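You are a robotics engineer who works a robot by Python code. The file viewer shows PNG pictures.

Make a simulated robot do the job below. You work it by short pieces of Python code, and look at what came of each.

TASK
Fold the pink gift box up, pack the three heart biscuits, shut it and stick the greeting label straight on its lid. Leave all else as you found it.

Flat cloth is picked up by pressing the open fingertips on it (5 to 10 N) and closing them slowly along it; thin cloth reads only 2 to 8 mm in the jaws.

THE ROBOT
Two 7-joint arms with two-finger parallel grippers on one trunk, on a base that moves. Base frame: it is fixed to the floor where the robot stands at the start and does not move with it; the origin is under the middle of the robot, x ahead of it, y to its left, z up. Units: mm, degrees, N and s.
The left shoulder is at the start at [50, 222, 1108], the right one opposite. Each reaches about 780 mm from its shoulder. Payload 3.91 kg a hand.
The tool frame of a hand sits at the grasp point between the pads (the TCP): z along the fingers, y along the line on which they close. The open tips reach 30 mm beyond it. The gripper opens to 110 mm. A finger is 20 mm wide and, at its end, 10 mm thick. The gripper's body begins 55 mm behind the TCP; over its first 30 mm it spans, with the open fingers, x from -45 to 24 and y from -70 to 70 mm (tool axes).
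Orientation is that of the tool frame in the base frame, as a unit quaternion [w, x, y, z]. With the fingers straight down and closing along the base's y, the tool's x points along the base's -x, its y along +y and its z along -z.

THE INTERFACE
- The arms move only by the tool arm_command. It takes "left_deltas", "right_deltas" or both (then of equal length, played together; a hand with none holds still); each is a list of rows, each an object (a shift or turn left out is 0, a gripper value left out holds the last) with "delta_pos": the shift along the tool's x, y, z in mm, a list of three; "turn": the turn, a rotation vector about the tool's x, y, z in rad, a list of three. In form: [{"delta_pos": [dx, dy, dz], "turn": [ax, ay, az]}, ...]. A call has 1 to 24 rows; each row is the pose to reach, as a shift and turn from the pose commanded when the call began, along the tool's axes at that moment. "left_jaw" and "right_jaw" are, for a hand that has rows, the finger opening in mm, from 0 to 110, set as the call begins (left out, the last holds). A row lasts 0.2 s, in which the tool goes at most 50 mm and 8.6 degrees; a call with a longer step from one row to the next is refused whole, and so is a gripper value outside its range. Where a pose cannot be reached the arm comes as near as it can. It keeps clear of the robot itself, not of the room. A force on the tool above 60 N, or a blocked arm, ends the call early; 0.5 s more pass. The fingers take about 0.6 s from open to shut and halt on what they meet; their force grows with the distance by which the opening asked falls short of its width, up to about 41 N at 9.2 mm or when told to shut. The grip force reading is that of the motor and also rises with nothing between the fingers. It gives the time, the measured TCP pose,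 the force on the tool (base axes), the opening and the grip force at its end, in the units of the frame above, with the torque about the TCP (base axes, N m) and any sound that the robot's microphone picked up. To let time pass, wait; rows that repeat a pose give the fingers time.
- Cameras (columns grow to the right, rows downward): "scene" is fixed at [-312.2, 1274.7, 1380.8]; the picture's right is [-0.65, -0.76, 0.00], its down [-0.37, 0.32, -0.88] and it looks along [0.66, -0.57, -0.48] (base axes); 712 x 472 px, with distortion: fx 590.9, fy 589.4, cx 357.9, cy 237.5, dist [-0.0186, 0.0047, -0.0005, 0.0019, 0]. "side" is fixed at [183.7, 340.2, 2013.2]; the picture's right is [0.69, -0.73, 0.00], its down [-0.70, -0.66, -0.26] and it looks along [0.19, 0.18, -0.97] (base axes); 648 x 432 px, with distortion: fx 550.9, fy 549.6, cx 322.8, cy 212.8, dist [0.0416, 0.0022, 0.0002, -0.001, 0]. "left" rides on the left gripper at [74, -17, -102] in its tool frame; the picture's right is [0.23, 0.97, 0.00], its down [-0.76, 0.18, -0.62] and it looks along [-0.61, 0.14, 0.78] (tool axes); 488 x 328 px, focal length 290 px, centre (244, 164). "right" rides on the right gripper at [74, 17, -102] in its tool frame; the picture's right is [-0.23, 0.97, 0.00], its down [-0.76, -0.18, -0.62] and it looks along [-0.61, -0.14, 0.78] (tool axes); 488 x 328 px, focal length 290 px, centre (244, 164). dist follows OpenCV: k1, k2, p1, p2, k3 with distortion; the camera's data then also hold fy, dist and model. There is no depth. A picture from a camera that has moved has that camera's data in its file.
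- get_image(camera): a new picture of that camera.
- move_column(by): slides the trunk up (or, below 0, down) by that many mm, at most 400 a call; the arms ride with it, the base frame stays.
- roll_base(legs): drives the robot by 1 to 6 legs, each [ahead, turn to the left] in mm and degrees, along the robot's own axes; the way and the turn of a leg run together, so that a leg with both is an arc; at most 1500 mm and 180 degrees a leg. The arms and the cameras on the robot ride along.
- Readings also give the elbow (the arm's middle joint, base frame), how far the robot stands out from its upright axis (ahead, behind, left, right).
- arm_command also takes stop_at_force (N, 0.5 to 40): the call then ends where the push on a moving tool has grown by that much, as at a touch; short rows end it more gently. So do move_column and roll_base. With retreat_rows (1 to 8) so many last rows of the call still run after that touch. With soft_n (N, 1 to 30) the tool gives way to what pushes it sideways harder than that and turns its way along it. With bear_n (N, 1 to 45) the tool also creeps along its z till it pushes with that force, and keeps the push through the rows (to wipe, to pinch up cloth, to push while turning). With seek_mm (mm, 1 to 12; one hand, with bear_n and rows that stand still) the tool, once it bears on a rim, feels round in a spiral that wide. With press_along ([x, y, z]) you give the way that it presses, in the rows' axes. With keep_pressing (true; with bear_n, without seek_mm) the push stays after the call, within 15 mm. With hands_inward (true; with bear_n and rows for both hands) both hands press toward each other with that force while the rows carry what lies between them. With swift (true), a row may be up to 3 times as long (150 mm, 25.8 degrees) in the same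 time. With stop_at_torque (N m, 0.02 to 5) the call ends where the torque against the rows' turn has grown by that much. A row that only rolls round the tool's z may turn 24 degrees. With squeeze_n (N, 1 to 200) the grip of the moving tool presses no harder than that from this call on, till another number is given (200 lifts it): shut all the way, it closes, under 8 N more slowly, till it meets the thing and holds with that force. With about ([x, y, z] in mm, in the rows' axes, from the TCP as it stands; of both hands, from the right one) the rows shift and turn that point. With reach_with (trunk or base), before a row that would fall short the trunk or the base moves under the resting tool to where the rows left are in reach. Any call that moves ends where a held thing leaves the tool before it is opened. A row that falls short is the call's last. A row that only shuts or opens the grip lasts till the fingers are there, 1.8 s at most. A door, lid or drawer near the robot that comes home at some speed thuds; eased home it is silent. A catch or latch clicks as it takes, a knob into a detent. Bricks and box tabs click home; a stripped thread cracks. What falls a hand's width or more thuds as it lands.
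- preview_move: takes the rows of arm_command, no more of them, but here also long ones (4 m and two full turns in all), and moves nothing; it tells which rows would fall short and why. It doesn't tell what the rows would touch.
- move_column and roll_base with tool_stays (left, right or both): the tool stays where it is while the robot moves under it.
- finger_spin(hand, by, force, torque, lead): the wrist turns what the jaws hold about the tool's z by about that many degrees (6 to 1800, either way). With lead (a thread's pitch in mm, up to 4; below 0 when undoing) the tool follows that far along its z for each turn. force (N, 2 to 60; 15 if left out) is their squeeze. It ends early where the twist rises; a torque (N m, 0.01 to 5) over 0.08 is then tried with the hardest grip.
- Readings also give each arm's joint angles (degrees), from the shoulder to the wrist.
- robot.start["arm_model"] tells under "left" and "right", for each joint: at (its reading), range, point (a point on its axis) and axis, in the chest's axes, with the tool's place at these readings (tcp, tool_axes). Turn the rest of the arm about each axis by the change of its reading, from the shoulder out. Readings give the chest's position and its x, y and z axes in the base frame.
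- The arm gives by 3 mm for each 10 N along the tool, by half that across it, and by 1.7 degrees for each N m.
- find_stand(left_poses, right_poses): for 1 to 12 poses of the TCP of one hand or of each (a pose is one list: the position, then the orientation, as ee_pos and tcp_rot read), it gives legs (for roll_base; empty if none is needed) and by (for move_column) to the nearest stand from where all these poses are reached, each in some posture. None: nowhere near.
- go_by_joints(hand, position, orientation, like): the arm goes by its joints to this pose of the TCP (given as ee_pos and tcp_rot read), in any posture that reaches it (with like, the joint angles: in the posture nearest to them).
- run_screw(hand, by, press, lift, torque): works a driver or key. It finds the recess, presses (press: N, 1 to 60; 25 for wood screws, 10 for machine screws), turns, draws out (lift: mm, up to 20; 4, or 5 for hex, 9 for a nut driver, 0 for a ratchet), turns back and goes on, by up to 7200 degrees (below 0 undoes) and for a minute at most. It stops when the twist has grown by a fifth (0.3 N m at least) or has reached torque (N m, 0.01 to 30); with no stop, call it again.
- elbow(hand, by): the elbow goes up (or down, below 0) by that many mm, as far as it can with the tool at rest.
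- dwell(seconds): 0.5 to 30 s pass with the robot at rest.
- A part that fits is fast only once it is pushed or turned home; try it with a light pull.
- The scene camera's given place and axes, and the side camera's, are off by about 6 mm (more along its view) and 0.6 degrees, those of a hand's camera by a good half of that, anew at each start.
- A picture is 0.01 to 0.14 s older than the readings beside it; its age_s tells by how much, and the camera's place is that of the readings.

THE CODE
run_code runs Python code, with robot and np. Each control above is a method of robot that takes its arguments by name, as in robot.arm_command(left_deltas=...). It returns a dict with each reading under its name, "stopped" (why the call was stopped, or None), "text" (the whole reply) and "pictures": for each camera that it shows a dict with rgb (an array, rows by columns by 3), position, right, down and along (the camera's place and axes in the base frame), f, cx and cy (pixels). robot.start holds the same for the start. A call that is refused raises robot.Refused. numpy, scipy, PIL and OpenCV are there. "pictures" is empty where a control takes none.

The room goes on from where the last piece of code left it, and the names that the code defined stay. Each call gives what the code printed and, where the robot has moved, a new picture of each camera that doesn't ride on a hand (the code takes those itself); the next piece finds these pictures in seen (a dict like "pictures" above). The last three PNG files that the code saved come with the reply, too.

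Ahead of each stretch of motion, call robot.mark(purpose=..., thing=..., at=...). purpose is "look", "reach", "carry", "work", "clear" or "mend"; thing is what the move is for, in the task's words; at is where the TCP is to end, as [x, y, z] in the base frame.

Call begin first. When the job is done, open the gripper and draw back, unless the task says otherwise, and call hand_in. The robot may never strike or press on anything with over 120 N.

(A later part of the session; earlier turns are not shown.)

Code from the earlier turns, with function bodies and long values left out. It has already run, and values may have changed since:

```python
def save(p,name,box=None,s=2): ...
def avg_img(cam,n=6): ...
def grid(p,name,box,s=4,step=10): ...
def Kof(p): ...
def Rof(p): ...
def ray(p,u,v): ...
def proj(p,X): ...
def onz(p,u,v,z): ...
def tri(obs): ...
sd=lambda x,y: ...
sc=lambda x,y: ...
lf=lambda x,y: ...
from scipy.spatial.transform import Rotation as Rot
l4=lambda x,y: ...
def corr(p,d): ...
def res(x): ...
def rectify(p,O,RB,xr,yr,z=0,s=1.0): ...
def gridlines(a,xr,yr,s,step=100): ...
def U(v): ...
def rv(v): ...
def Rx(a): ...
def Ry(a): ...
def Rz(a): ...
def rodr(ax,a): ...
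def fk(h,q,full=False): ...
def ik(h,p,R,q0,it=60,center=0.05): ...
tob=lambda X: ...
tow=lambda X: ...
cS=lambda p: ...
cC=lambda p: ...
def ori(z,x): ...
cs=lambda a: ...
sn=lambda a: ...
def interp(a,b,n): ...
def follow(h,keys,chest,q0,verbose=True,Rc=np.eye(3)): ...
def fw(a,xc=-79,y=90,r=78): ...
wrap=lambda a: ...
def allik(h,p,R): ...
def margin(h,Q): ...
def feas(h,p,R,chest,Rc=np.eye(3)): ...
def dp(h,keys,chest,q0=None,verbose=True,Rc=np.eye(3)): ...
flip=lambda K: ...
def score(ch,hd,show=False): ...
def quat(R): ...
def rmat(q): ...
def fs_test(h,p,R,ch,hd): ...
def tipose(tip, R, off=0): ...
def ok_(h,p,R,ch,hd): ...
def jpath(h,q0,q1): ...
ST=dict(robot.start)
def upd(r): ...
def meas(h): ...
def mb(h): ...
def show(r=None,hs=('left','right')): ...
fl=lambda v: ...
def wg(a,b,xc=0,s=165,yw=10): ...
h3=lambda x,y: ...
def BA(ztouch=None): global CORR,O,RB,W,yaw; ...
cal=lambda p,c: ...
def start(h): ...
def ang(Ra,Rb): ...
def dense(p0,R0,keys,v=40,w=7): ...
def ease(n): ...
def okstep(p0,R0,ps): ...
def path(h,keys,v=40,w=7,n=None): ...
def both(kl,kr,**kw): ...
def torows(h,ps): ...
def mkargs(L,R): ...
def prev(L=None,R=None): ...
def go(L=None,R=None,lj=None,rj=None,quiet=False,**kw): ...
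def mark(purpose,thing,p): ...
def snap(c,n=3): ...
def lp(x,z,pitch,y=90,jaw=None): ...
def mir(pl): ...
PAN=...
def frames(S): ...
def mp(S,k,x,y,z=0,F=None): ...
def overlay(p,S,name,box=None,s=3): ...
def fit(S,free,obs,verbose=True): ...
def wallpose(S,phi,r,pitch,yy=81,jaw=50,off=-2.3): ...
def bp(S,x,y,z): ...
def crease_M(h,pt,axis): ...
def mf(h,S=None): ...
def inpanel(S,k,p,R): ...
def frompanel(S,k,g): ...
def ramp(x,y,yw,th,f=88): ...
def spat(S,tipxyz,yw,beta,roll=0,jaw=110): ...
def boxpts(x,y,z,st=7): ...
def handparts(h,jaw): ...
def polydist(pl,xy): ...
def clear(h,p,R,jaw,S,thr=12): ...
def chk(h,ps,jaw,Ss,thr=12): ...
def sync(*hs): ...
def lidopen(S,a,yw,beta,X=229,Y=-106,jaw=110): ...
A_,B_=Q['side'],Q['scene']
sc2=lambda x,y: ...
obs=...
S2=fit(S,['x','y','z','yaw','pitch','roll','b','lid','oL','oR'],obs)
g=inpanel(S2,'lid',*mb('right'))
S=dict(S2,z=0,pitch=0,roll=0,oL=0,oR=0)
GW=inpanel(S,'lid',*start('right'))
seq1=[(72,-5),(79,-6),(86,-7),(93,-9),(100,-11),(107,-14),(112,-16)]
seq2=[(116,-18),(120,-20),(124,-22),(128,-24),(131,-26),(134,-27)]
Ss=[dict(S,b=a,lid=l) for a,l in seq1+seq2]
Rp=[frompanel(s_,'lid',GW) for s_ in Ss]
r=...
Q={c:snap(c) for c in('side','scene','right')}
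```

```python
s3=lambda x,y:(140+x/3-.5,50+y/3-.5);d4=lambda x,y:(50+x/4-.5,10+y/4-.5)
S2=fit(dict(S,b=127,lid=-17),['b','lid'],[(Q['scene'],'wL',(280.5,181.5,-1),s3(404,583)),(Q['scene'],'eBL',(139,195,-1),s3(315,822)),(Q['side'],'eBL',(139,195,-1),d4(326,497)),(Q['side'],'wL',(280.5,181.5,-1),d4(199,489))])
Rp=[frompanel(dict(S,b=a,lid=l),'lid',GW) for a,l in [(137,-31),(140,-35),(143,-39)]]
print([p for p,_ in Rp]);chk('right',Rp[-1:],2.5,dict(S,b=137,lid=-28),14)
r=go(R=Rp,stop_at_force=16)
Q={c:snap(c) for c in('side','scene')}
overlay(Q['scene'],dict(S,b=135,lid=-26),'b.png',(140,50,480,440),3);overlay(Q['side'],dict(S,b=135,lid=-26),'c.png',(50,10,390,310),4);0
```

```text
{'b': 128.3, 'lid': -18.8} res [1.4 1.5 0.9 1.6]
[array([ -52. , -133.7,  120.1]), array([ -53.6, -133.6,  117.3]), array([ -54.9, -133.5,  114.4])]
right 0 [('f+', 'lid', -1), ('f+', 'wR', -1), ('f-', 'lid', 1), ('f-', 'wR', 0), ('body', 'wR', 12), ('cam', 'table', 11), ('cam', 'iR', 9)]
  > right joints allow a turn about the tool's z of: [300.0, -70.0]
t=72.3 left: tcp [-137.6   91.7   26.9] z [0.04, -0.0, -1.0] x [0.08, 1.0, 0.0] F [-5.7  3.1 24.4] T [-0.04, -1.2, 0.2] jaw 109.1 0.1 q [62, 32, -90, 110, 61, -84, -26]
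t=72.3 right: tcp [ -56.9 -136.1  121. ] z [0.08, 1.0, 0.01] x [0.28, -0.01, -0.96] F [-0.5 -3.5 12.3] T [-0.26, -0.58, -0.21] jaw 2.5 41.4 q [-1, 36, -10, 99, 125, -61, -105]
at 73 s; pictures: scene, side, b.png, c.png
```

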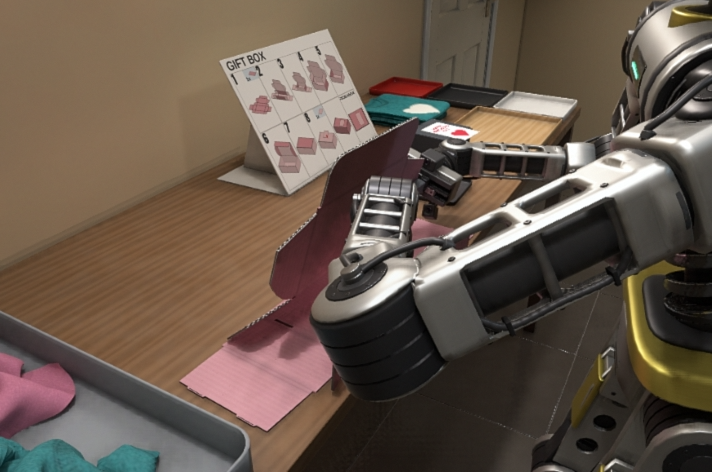

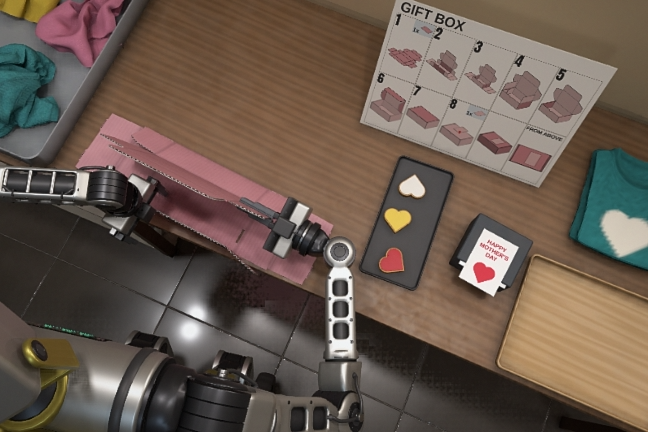

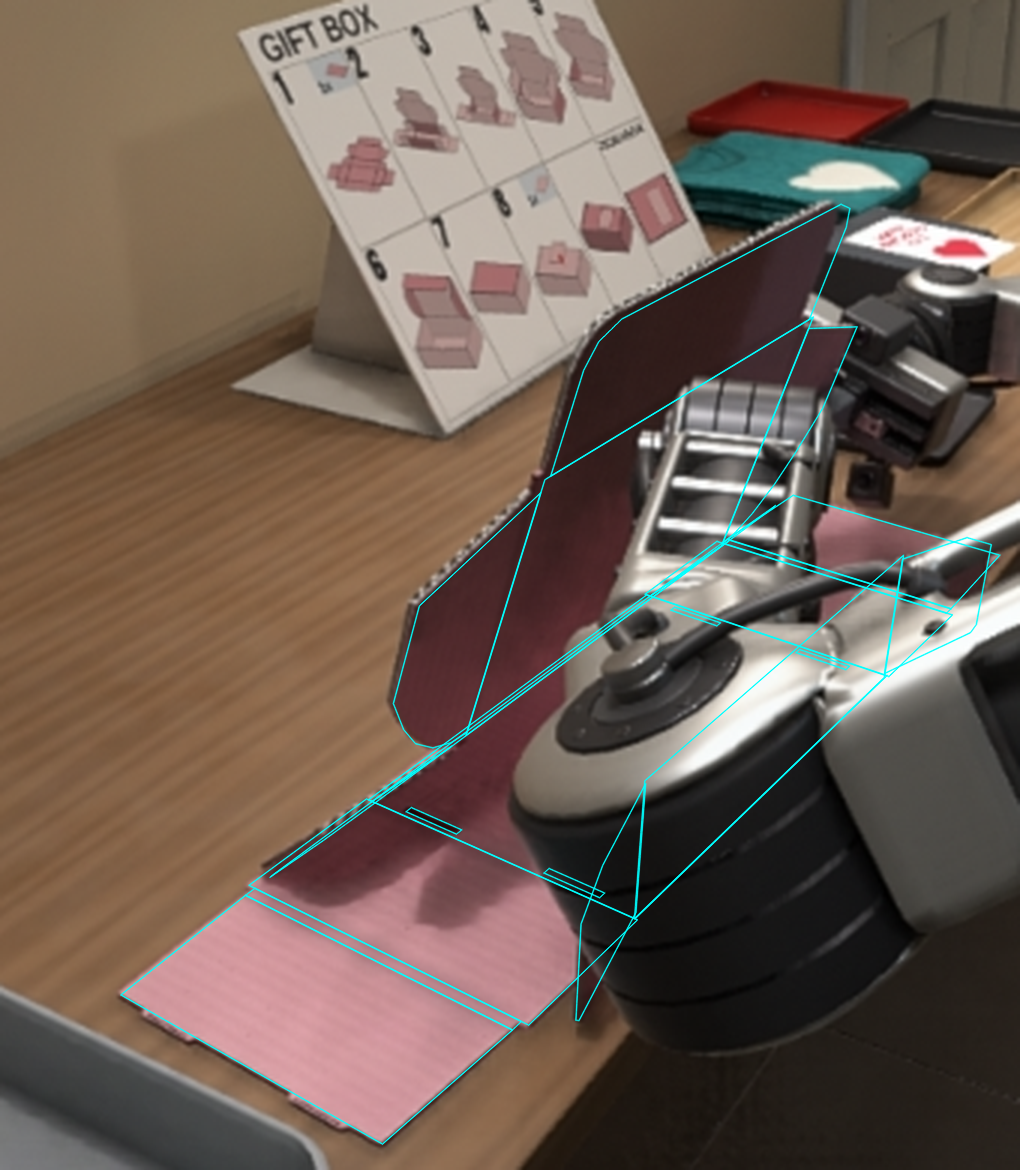

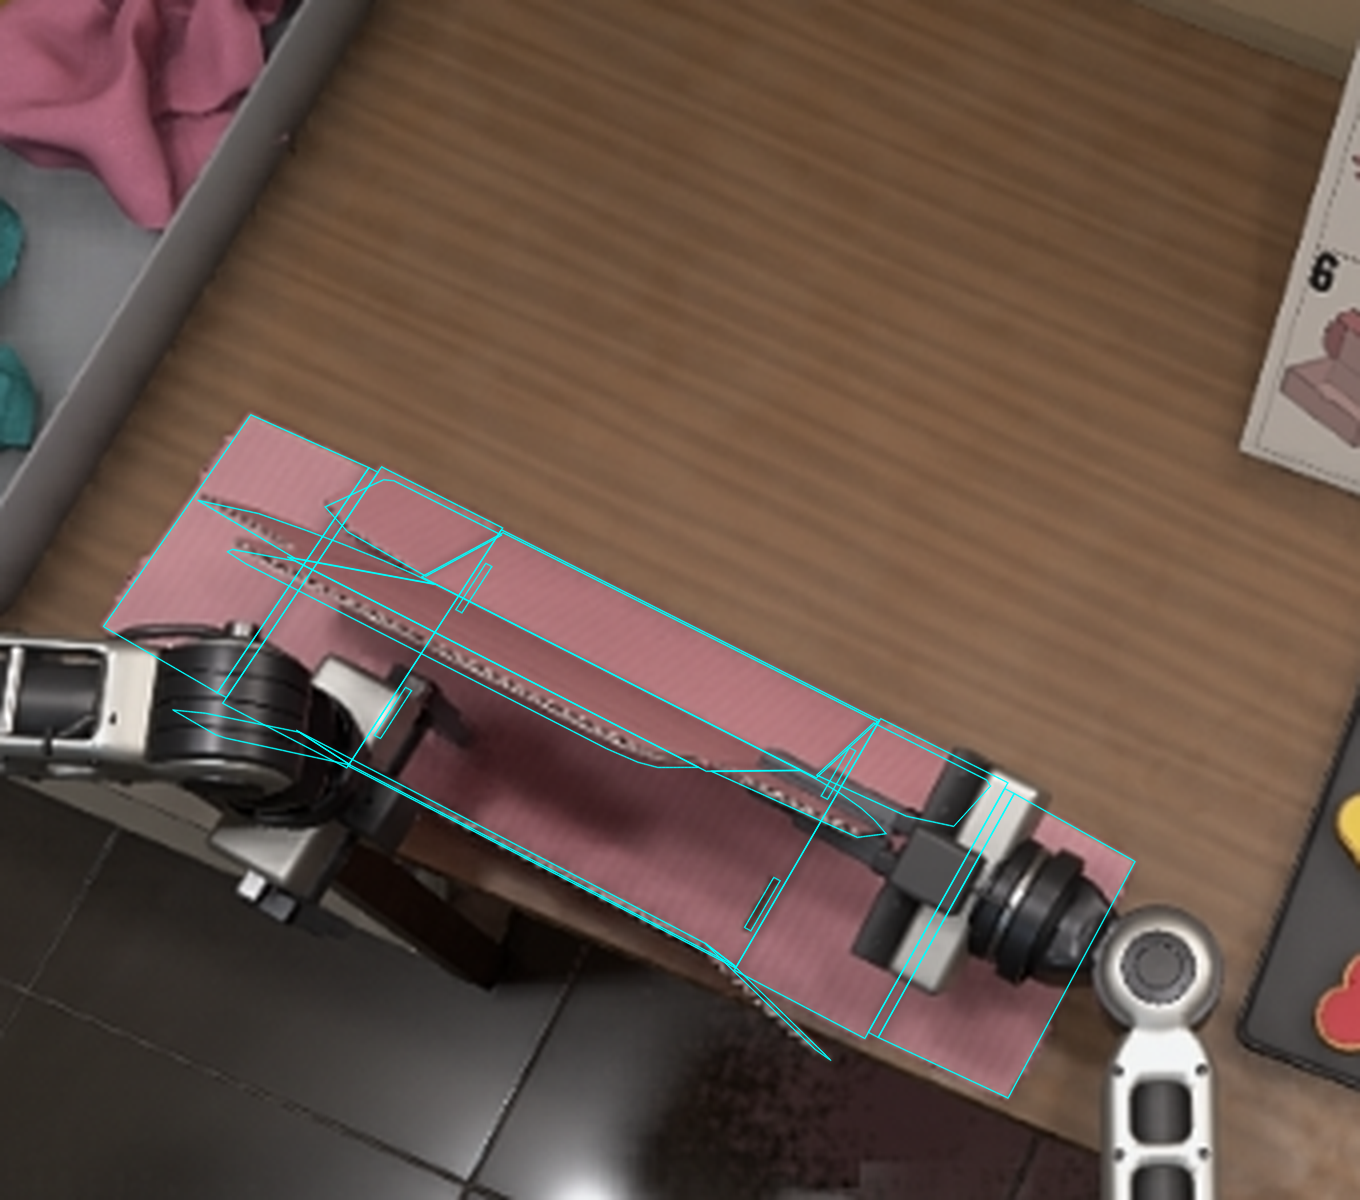

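```python
Rp=[frompanel(dict(S,b=a,lid=l),'lid',GW) for a,l in [(138,-35),(128,-30),(117,-26),(106,-23),(95,-20),(86,-18),(81,-17),(80,-17)]]
print(okstep(*start('right'),Rp))
mark('work','pink gift box back wall',Rp[-1][0])
r=go(R=Rp,quiet=True)
mark('clear','pink gift box lid',Rp[-1][0])
p,R_=Rp[-1]
r=go(R=[(p-R_[:,2]*d,R_) for d in(0,4,16)],rj=60)
Q={c:snap(c) for c in('side','scene','right')}
overlay(Q['scene'],dict(S,b=78,lid=-17),'b.png',(140,50,480,440),3);overlay(Q['side'],dict(S,b=78,lid=-17),'c.png',(50,10,390,310),4);0
```

```text
True
  > right joints allow a turn about the tool's z of: [250.0, -110.0]
  > right joints allow a turn about the tool's z of: [250.0, -110.0]
t=77.5 left: tcp [-137.4   91.6   26.9] z [0.05, -0.0, -1.0] x [0.08, 1.0, -0.0] F [-7.9  3.1 25.6] T [-0.02, -1.26, 0.2] jaw 109.2 0.1 q [62, 32, -90, 110, 61, -84, -26]
t=77.5 right: tcp [  67.8 -159.   135.2] z [0.08, 1.0, -0.0] x [-0.45, 0.03, -0.89] F [-0.1  0.5  0.6] T [-0.0, -0.01, 0.0] jaw 60.4 0.3 q [28, 36, -23, 68, 132, -71, -66]
at 77 s; pictures: scene, side, b.png, c.png
```

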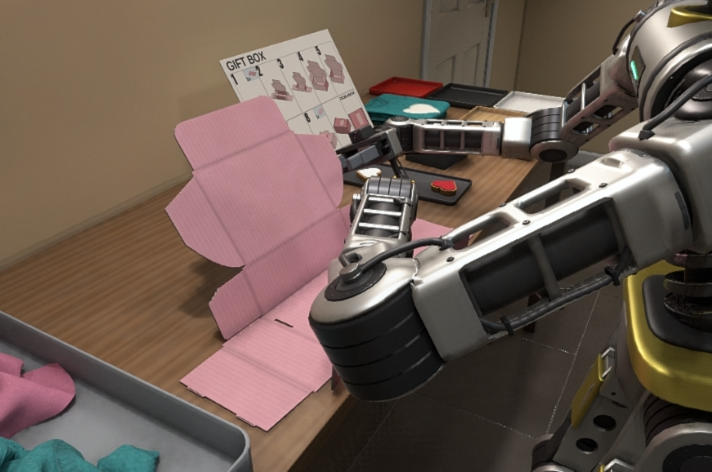

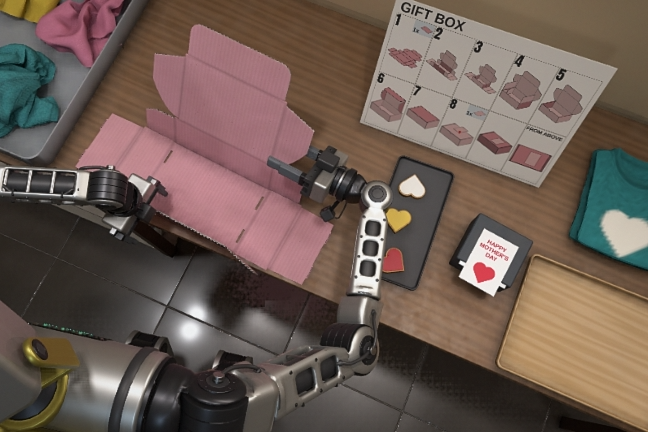

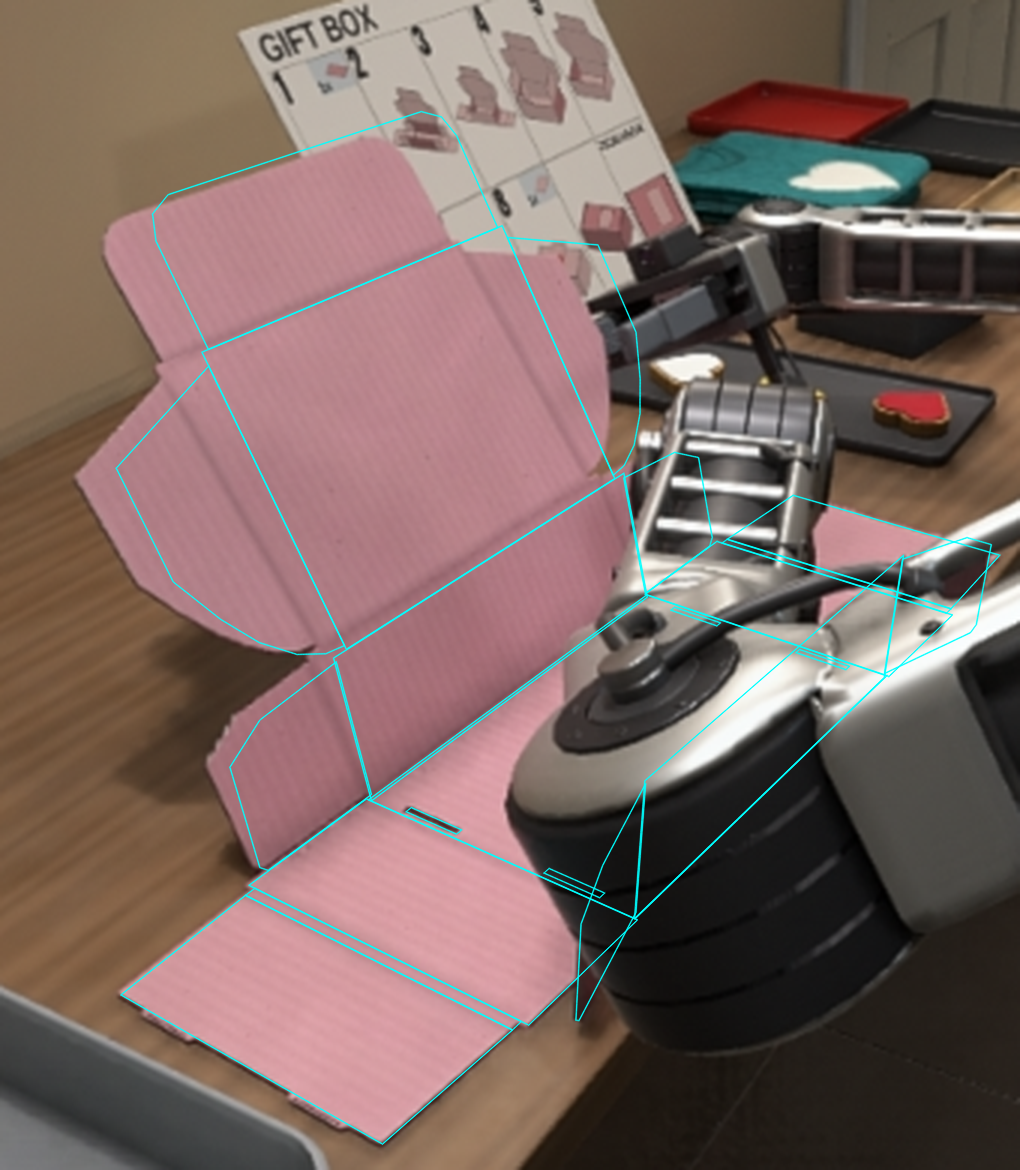

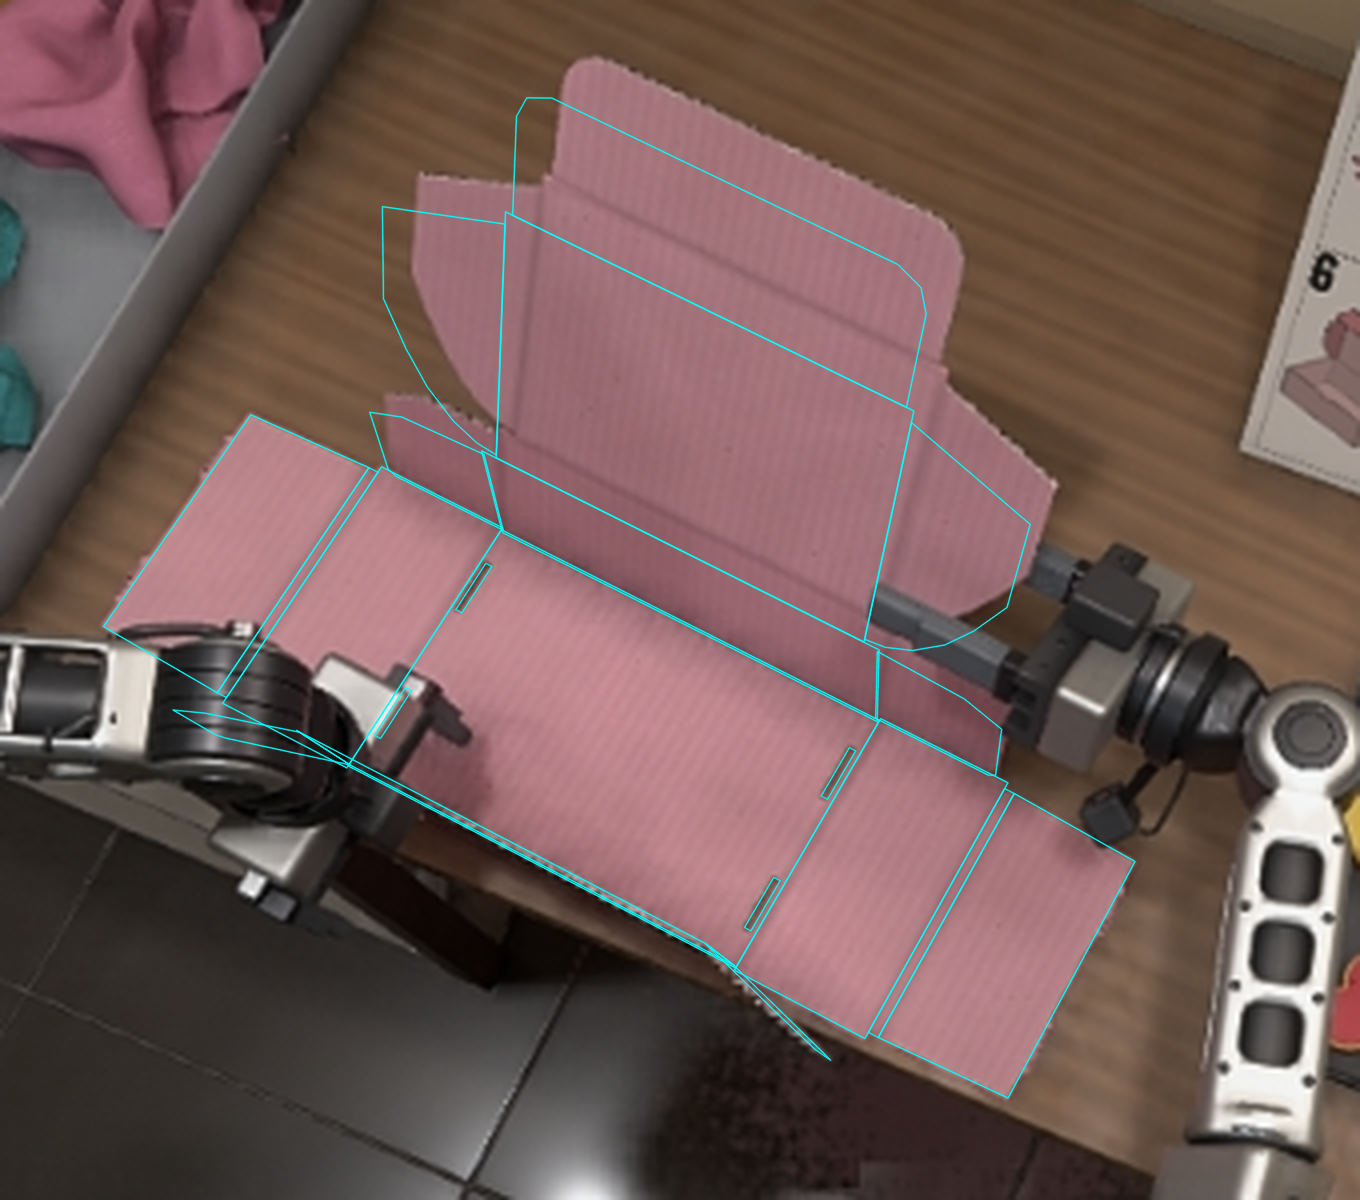

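```python
S=fit(dict(S,b=67,lid=-12),['b','lid'],[(Q['scene'],'wL',(280.5,181.5),s3(77,478)),(Q['scene'],'eBL',(139,195),s3(209,760)),(Q['side'],'eBL',(139,195),d4(386,397)),(Q['side'],'wL',(280.5,181.5),d4(419,175)),(Q['side'],'lid',(312,-112),d4(946,369))])
S.update(eFL=-16,eFR=-18,f=86)
def touch(h,S,k,xy,R,jaw=0,gap=0,parts=('f+','f-'),ref=(0,0,30)):
    # hand pose whose fingers just touch the outer face of panel k, tip reference at xy
    Rf,tf=frames(S)[k];p=tf+Rf@np.array([xy[0],xy[1],-2.])-R@np.array(ref,float)
    hp=handparts(h,jaw);X=p+np.concatenate([hp[n] for n in parts])@R.T;Y=(X-tf)@Rf
    m=polydist(PAN[k][3],Y[:,:2])<1.0
    return p-Rf[:,2]*(Y[m,2].max()+2+gap),R
def slerp(Ra,Rb,t): return rv(t*Rot.from_matrix(Rb@Ra.T).as_rotvec())@Ra
RY=Rz(S['yaw']);VR=RY@ori([0,0,-1],[0,-1,0])
Rb=frames(S)['b'][0];RE0=Rb@ori([-cs(45),sn(45),0],[-sn(45),-cs(45),0])
p,R_=start('right')
K1=[(p-R_[:,2]*55+Rb@[-5,0,-5],slerp(R_,RE0,0.25))]
t0=touch('right',S,'eBR',(79+32,-180),RE0,gap=9)
K1+=[(t0[0]+Rb@[22,-40,-12],slerp(R_,RE0,0.85)),t0]
Ra=path('right',K1,v=35)
betas=[0,15,30,48,66,84,102,118,132,143,150]
Ss=[dict(S,eBR=b) for b in betas]
Rb_=[touch('right',s_,'eBR',(79+32-0.03*b,-180),slerp(RE0,VR,min(1,b/135))) for b,s_ in zip(betas,Ss)]
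chk('right',Ra,[60,40,20]+[0]*20,S,8);print('--');chk('right',Rb_,0,Ss,10)
print(len(Ra),okstep(*Ra[-1],Rb_));prev(R=Ra+Rb_)
for p,R_ in Rb_: print(RY.T@(p+30*R_[:,2]-bp(S,0,0,0)),end=' ')
```

```text
{'b': 64.5, 'lid': -9.5} res [0.2 1.6 0.4 0.3 0.7]
right 0 [('f-', 'wR', 0)]
right 1 [('f-', 'wR', -1)]
--
right 0 [('f+', 'eBR', 0)]
right 1 [('f+', 'eBR', 0)]
right 2 [('f+', 'eBR', 0), ('f-', 'eBR', 9)]
right 3 [('f+', 'eBR', 0), ('f-', 'eBR', 7), ('body', 'wR', 0)]
right 4 [('f+', 'eBR', 0), ('f-', 'eBR', 4), ('body', 'wR', 8)]
right 5 [('f+', 'eBR', 0), ('f-', 'eBR', 1)]
right 6 [('f+', 'eBR', 2), ('f-', 'eBR', 0)]
right 7 [('f+', 'eBR', 4), ('f-', 'eBR', 0)]
right 8 [('f+', 'eBR', 6), ('f-', 'eBR', 0)]
right 9 [('f+', 'eBR', 7), ('f-', 'eBR', 0)]
right 10 [('f+', 'eBR', 8), ('f-', 'eBR', 0)]
8 True
PREVIEW 0 19 every row is in reach
[ 108.1 -180.    20.6] [  92.2 -182.    27.7] [  76.5 -179.1   34.7] [  60.8 -171.    41.5] [  47.6 -157.2   47.2] [  39.  -138.2   50.8] [  36.2 -119.4   51.5] [  37.6 -104.1   50.3] [ 42.1 -90.6  47.7] [ 48.1 -80.6  44.4] [ 53.  -74.9  41.9]
at 77 s; pictures: scene, side
```

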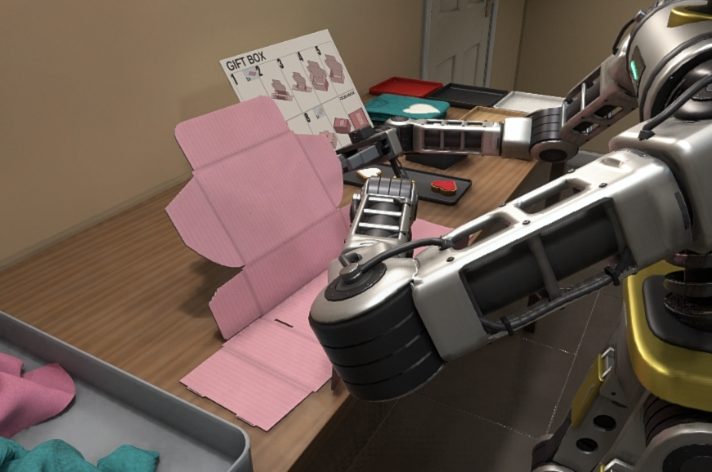

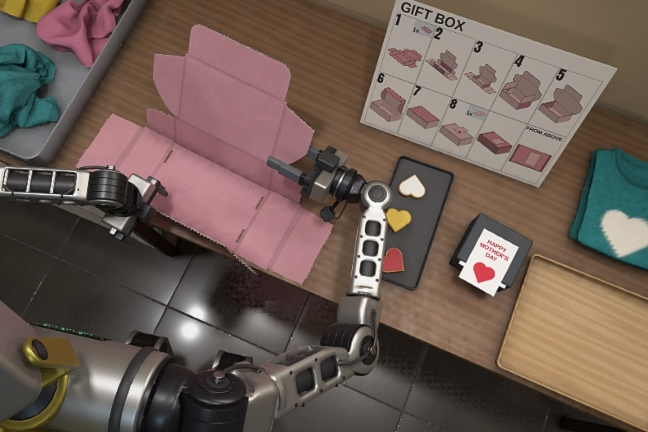

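```python
p,R_=start('right')
pw=(p-R_[:,2]*62+Rb@[-5,0,-10],slerp(R_,RE0,0.25))
mark('reach','pink gift box ears',t0[0])
r=go(R=path('right',[pw],v=30))
Q={c:snap(c) for c in('side','scene')}
overlay(Q['scene'],S,'b.png',(140,50,480,440),3);0
```

```text
> right joints allow a turn about the tool's z of: [250.0, -110.0]
t=78.6 left: tcp [-137.3   91.7   26.9] z [0.05, -0.0, -1.0] x [0.08, 1.0, -0.0] F [-6.2  3.7 25.6] T [-0.03, -1.26, 0.18] jaw 109.2 0.0 q [62, 32, -90, 110, 61, -84, -26]
t=78.6 right: tcp [  70.3 -221.2  125.5] z [-0.01, 0.98, -0.18] x [-0.45, -0.16, -0.88] F [-0.1 -0.3 -0.5] T [0.0, -0.02, -0.02] jaw 60.4 0.1 q [34, 42, -25, 60, 128, -82, -66]
at 79 s; pictures: scene, side, b.png
```

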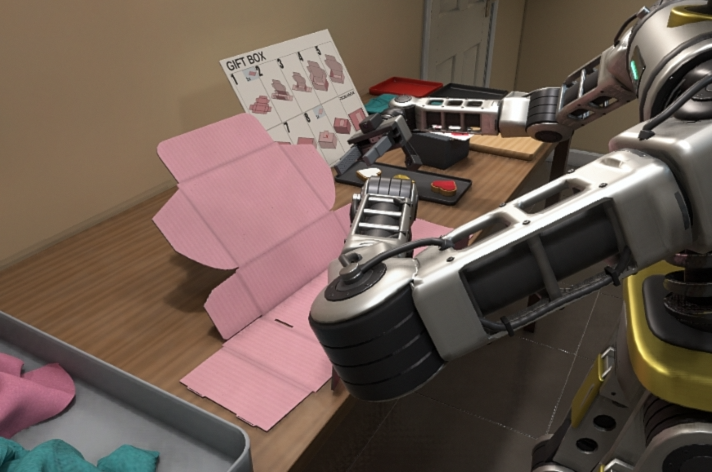

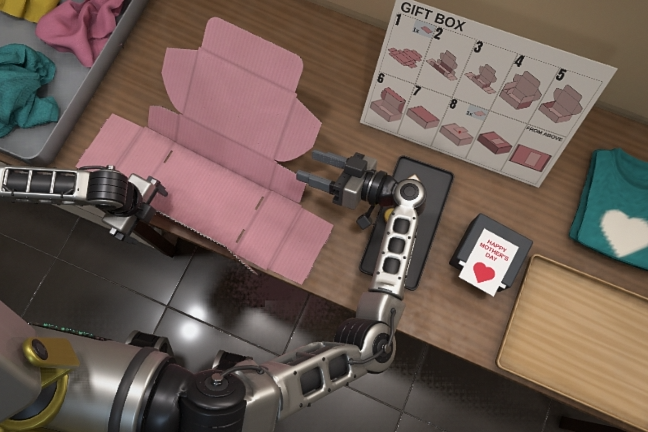

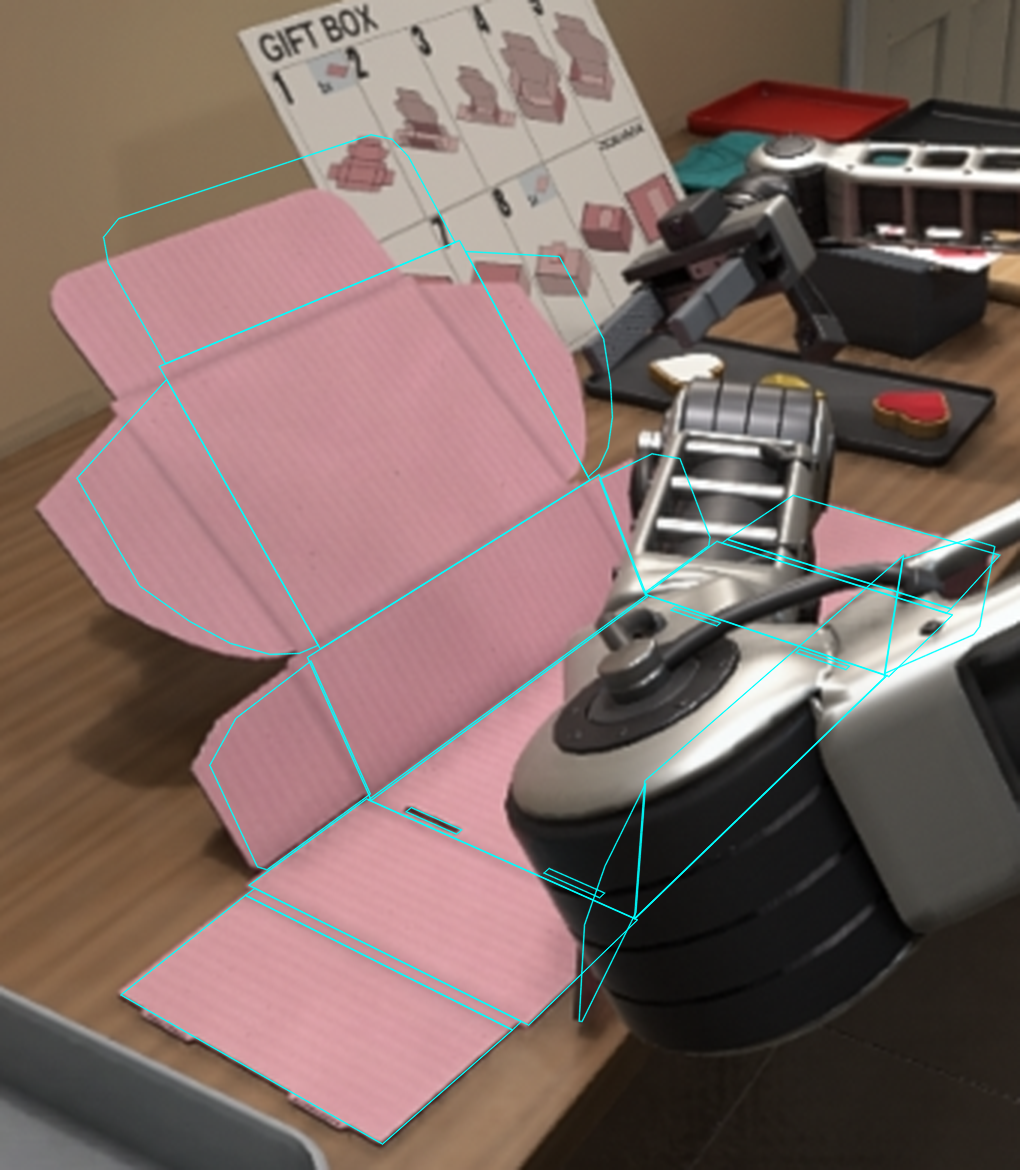

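```python
S=fit(dict(S,b=55,lid=-12),['b','lid'],[(Q['scene'],'wL',(280.5,181.5),s3(38,510)),(Q['scene'],'eBL',(139,195),s3(194,768)),(Q['scene'],'lid',(312,112),s3(113,402))])
Rb=frames(S)['b'][0];RE0=RY@Ry(-70)@ori([-cs(50),sn(50),0],[-sn(50),-cs(50),0])
sync('right');p,R_=start('right')
t0=touch('right',S,'eBR',(79+42,-181),RE0,gap=7)
K1=[(t0[0]+Rb@[25,-42,-6],slerp(R_,RE0,0.8)),t0]
Ra=path('right',K1,v=35)
betas=[0,15,30,48,66,84,102,118,132,143,151]
Ss=[dict(S,eBR=b,b=S['b']+np.interp(b,[0,30,90,150],[2,7,0,-5])) for b in betas]
Rb_=[touch('right',s_,'eBR',(79+np.interp(b,[0,60,150],[42,32,30]),-180),slerp(RE0,VR,np.clip((b-25)/120,0,1))) for b,s_ in zip(betas,Ss)]
chk('right',Ra,[60,40,20]+[0]*20,S,8);print('--');chk('right',Rb_,0,Ss,10)
print(len(Ra),okstep(*Ra[-1],Rb_));prev(R=Ra+Rb_)
for p,R_ in Rb_: print(RY.T@(p+30*R_[:,2]-bp(S,0,0,0)),end=' ')
```

```text
{'b': 52.5, 'lid': -8.9} res [0.9 0.2 0.5]
right 2 [('cam', 'tray', 4)]
right 3 [('cam', 'tray', -2)]
right 4 [('cam', 'tray', -2)]
right 5 [('f+', 'eBR', 7), ('f-', 'table', 5)]
--
right 0 [('f+', 'eBR', 0)]
right 1 [('f+', 'eBR', 0)]
right 2 [('f+', 'eBR', 0), ('f-', 'eBR', 9)]
right 3 [('f+', 'eBR', 0), ('f-', 'eBR', 7)]
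right 4 [('f+', 'eBR', 0), ('f-', 'eBR', 4)]
right 5 [('f+', 'eBR', 0), ('f-', 'eBR', 1)]
right 6 [('f+', 'eBR', 1), ('f-', 'eBR', 0)]
right 7 [('f+', 'eBR', 4), ('f-', 'eBR', 0)]
right 8 [('f+', 'eBR', 5), ('f-', 'eBR', 0)]
right 9 [('f+', 'eBR', 6), ('f-', 'eBR', 0)]
right 10 [('f+', 'eBR', 6), ('f-', 'eBR', 0)]
6 True
PREVIEW 0 17 every row is in reach
[ 121.9 -180.    20. ] [  98.6 -181.5   33.3] [  82.5 -179.    39.9] [  67.9 -170.8   46.5] [  56.6 -156.7   53.3] [  51.1 -137.7   59.2] [  50.6 -118.7   61.3] [  53.4 -103.1   60.4] [ 58.7 -89.6  57. ] [ 64.6 -79.9  52.5] [ 69.9 -73.5  48. ]
at 79 s; pictures: scene, side
```

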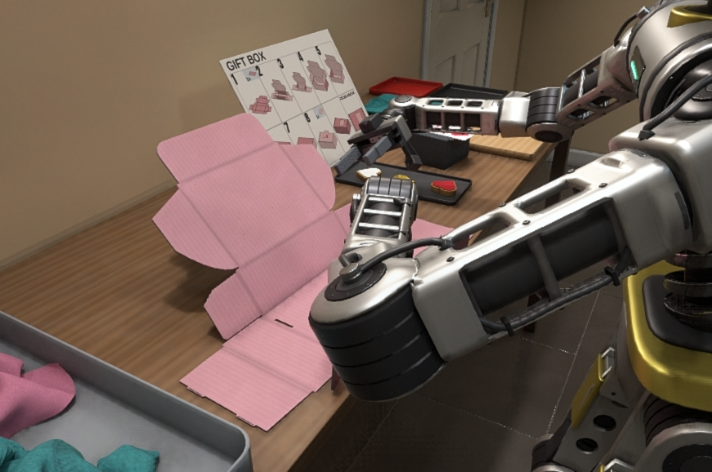

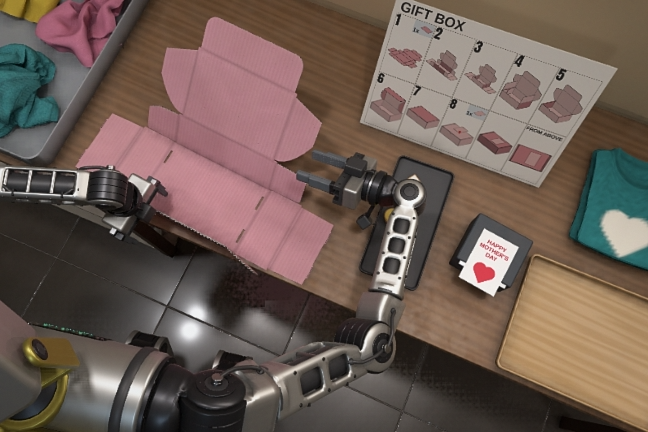

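```python
for tl in (38,42,46):
    RE0=RY@Ry(-65)@ori([-cs(tl),sn(tl),0],[-sn(tl),-cs(tl),0])
    t0=touch('right',S,'eBR',(79+47,-182),RE0,gap=6)
    p,R_=start('right')
    K1=[(p+[25,-5,-25],slerp(R_,RE0,0.6)),(t0[0]+Rb@[22,-26,-6],slerp(R_,RE0,0.95)),t0]
    Ra=path('right',K1,v=35)
    Rb_=[touch('right',s_,'eBR',(79+np.interp(b,[0,60,150],[46,32,30]),-181),slerp(RE0,VR,np.clip((b-25)/120,0,1))) for b,s_ in zip(betas,Ss)]
    print('tilt',tl,len(Ra),okstep(*Ra[-1],Rb_))
    for i,(pp,RR) in enumerate(Ra): 
        o=clear('right',pp,RR,max(0,60-25*i),S,10)
        if o: print(i,o)
    for i,(pp,RR) in enumerate(Rb_):
        o=[c for c in clear('right',pp,RR,0,Ss[i],12) if c[1]!='eBR' or c[0][0]!='f']
        if o: print('e',i,o)
```

```text
tilt 38 8 True
0 [('f-', 'wR', 4)]
1 [('f-', 'wR', 5)]
7 [('f+', 'eBR', 3)]
e 3 [('body', 'wR', -1)]
tilt 42 8 True
0 [('f-', 'wR', 4)]
1 [('f-', 'wR', 5)]
7 [('f+', 'eBR', 3)]
e 3 [('body', 'wR', 2)]
tilt 46 7 True
0 [('f-', 'wR', 4)]
1 [('f-', 'wR', 5)]
6 [('f+', 'eBR', 3)]
e 3 [('body', 'wR', 7)]
at 79 s; pictures: none, as the robot has not moved
```

```python
K1[0]=(p+[24,-14,-22],K1[0][1]);Ra=path('right',K1,v=35)
chk('right',Ra,[60,40,20]+[0]*20,S,8)
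mark('work','pink gift box ears',Rb_[-1][0])
r=go(R=Ra+Rb_+[Rb_[-1]],rj=0)
Q={c:snap(c) for c in('side','scene','right')}
overlay(Q['scene'],Ss[-1],'b.png',(140,50,480,440),3);overlay(Q['side'],Ss[-1],'c.png',(50,10,390,310),4);overlay(Q['right'],Ss[-1],'a.png',None,3);0
```

```text
right 0 [('f-', 'wR', 8)]
right 6 [('f+', 'eBR', 3)]
  > right joints allow a turn about the tool's z of: [210.0, -150.0]
t=82.6 left: tcp [-137.3   91.5   26.9] z [0.05, -0.0, -1.0] x [0.08, 1.0, -0.0] F [-7.5  3.2 24.9] T [-0.05, -1.26, 0.19] jaw 109.3 0.1 q [62, 32, -90, 110, 61, -84, -26]
t=82.6 right: tcp [ 17.1 -72.   81.4] z [0.0, 0.0, -1.0] x [-0.07, -1.0, -0.0] F [ 0.5 -0.9 -0.1] T [-0.01, 0.01, -0.02] jaw 0.0 31.8 q [62, 24, -68, 84, 64, -96, -21]
at 83 s; pictures: scene, side, b.png, c.png, a.png
```

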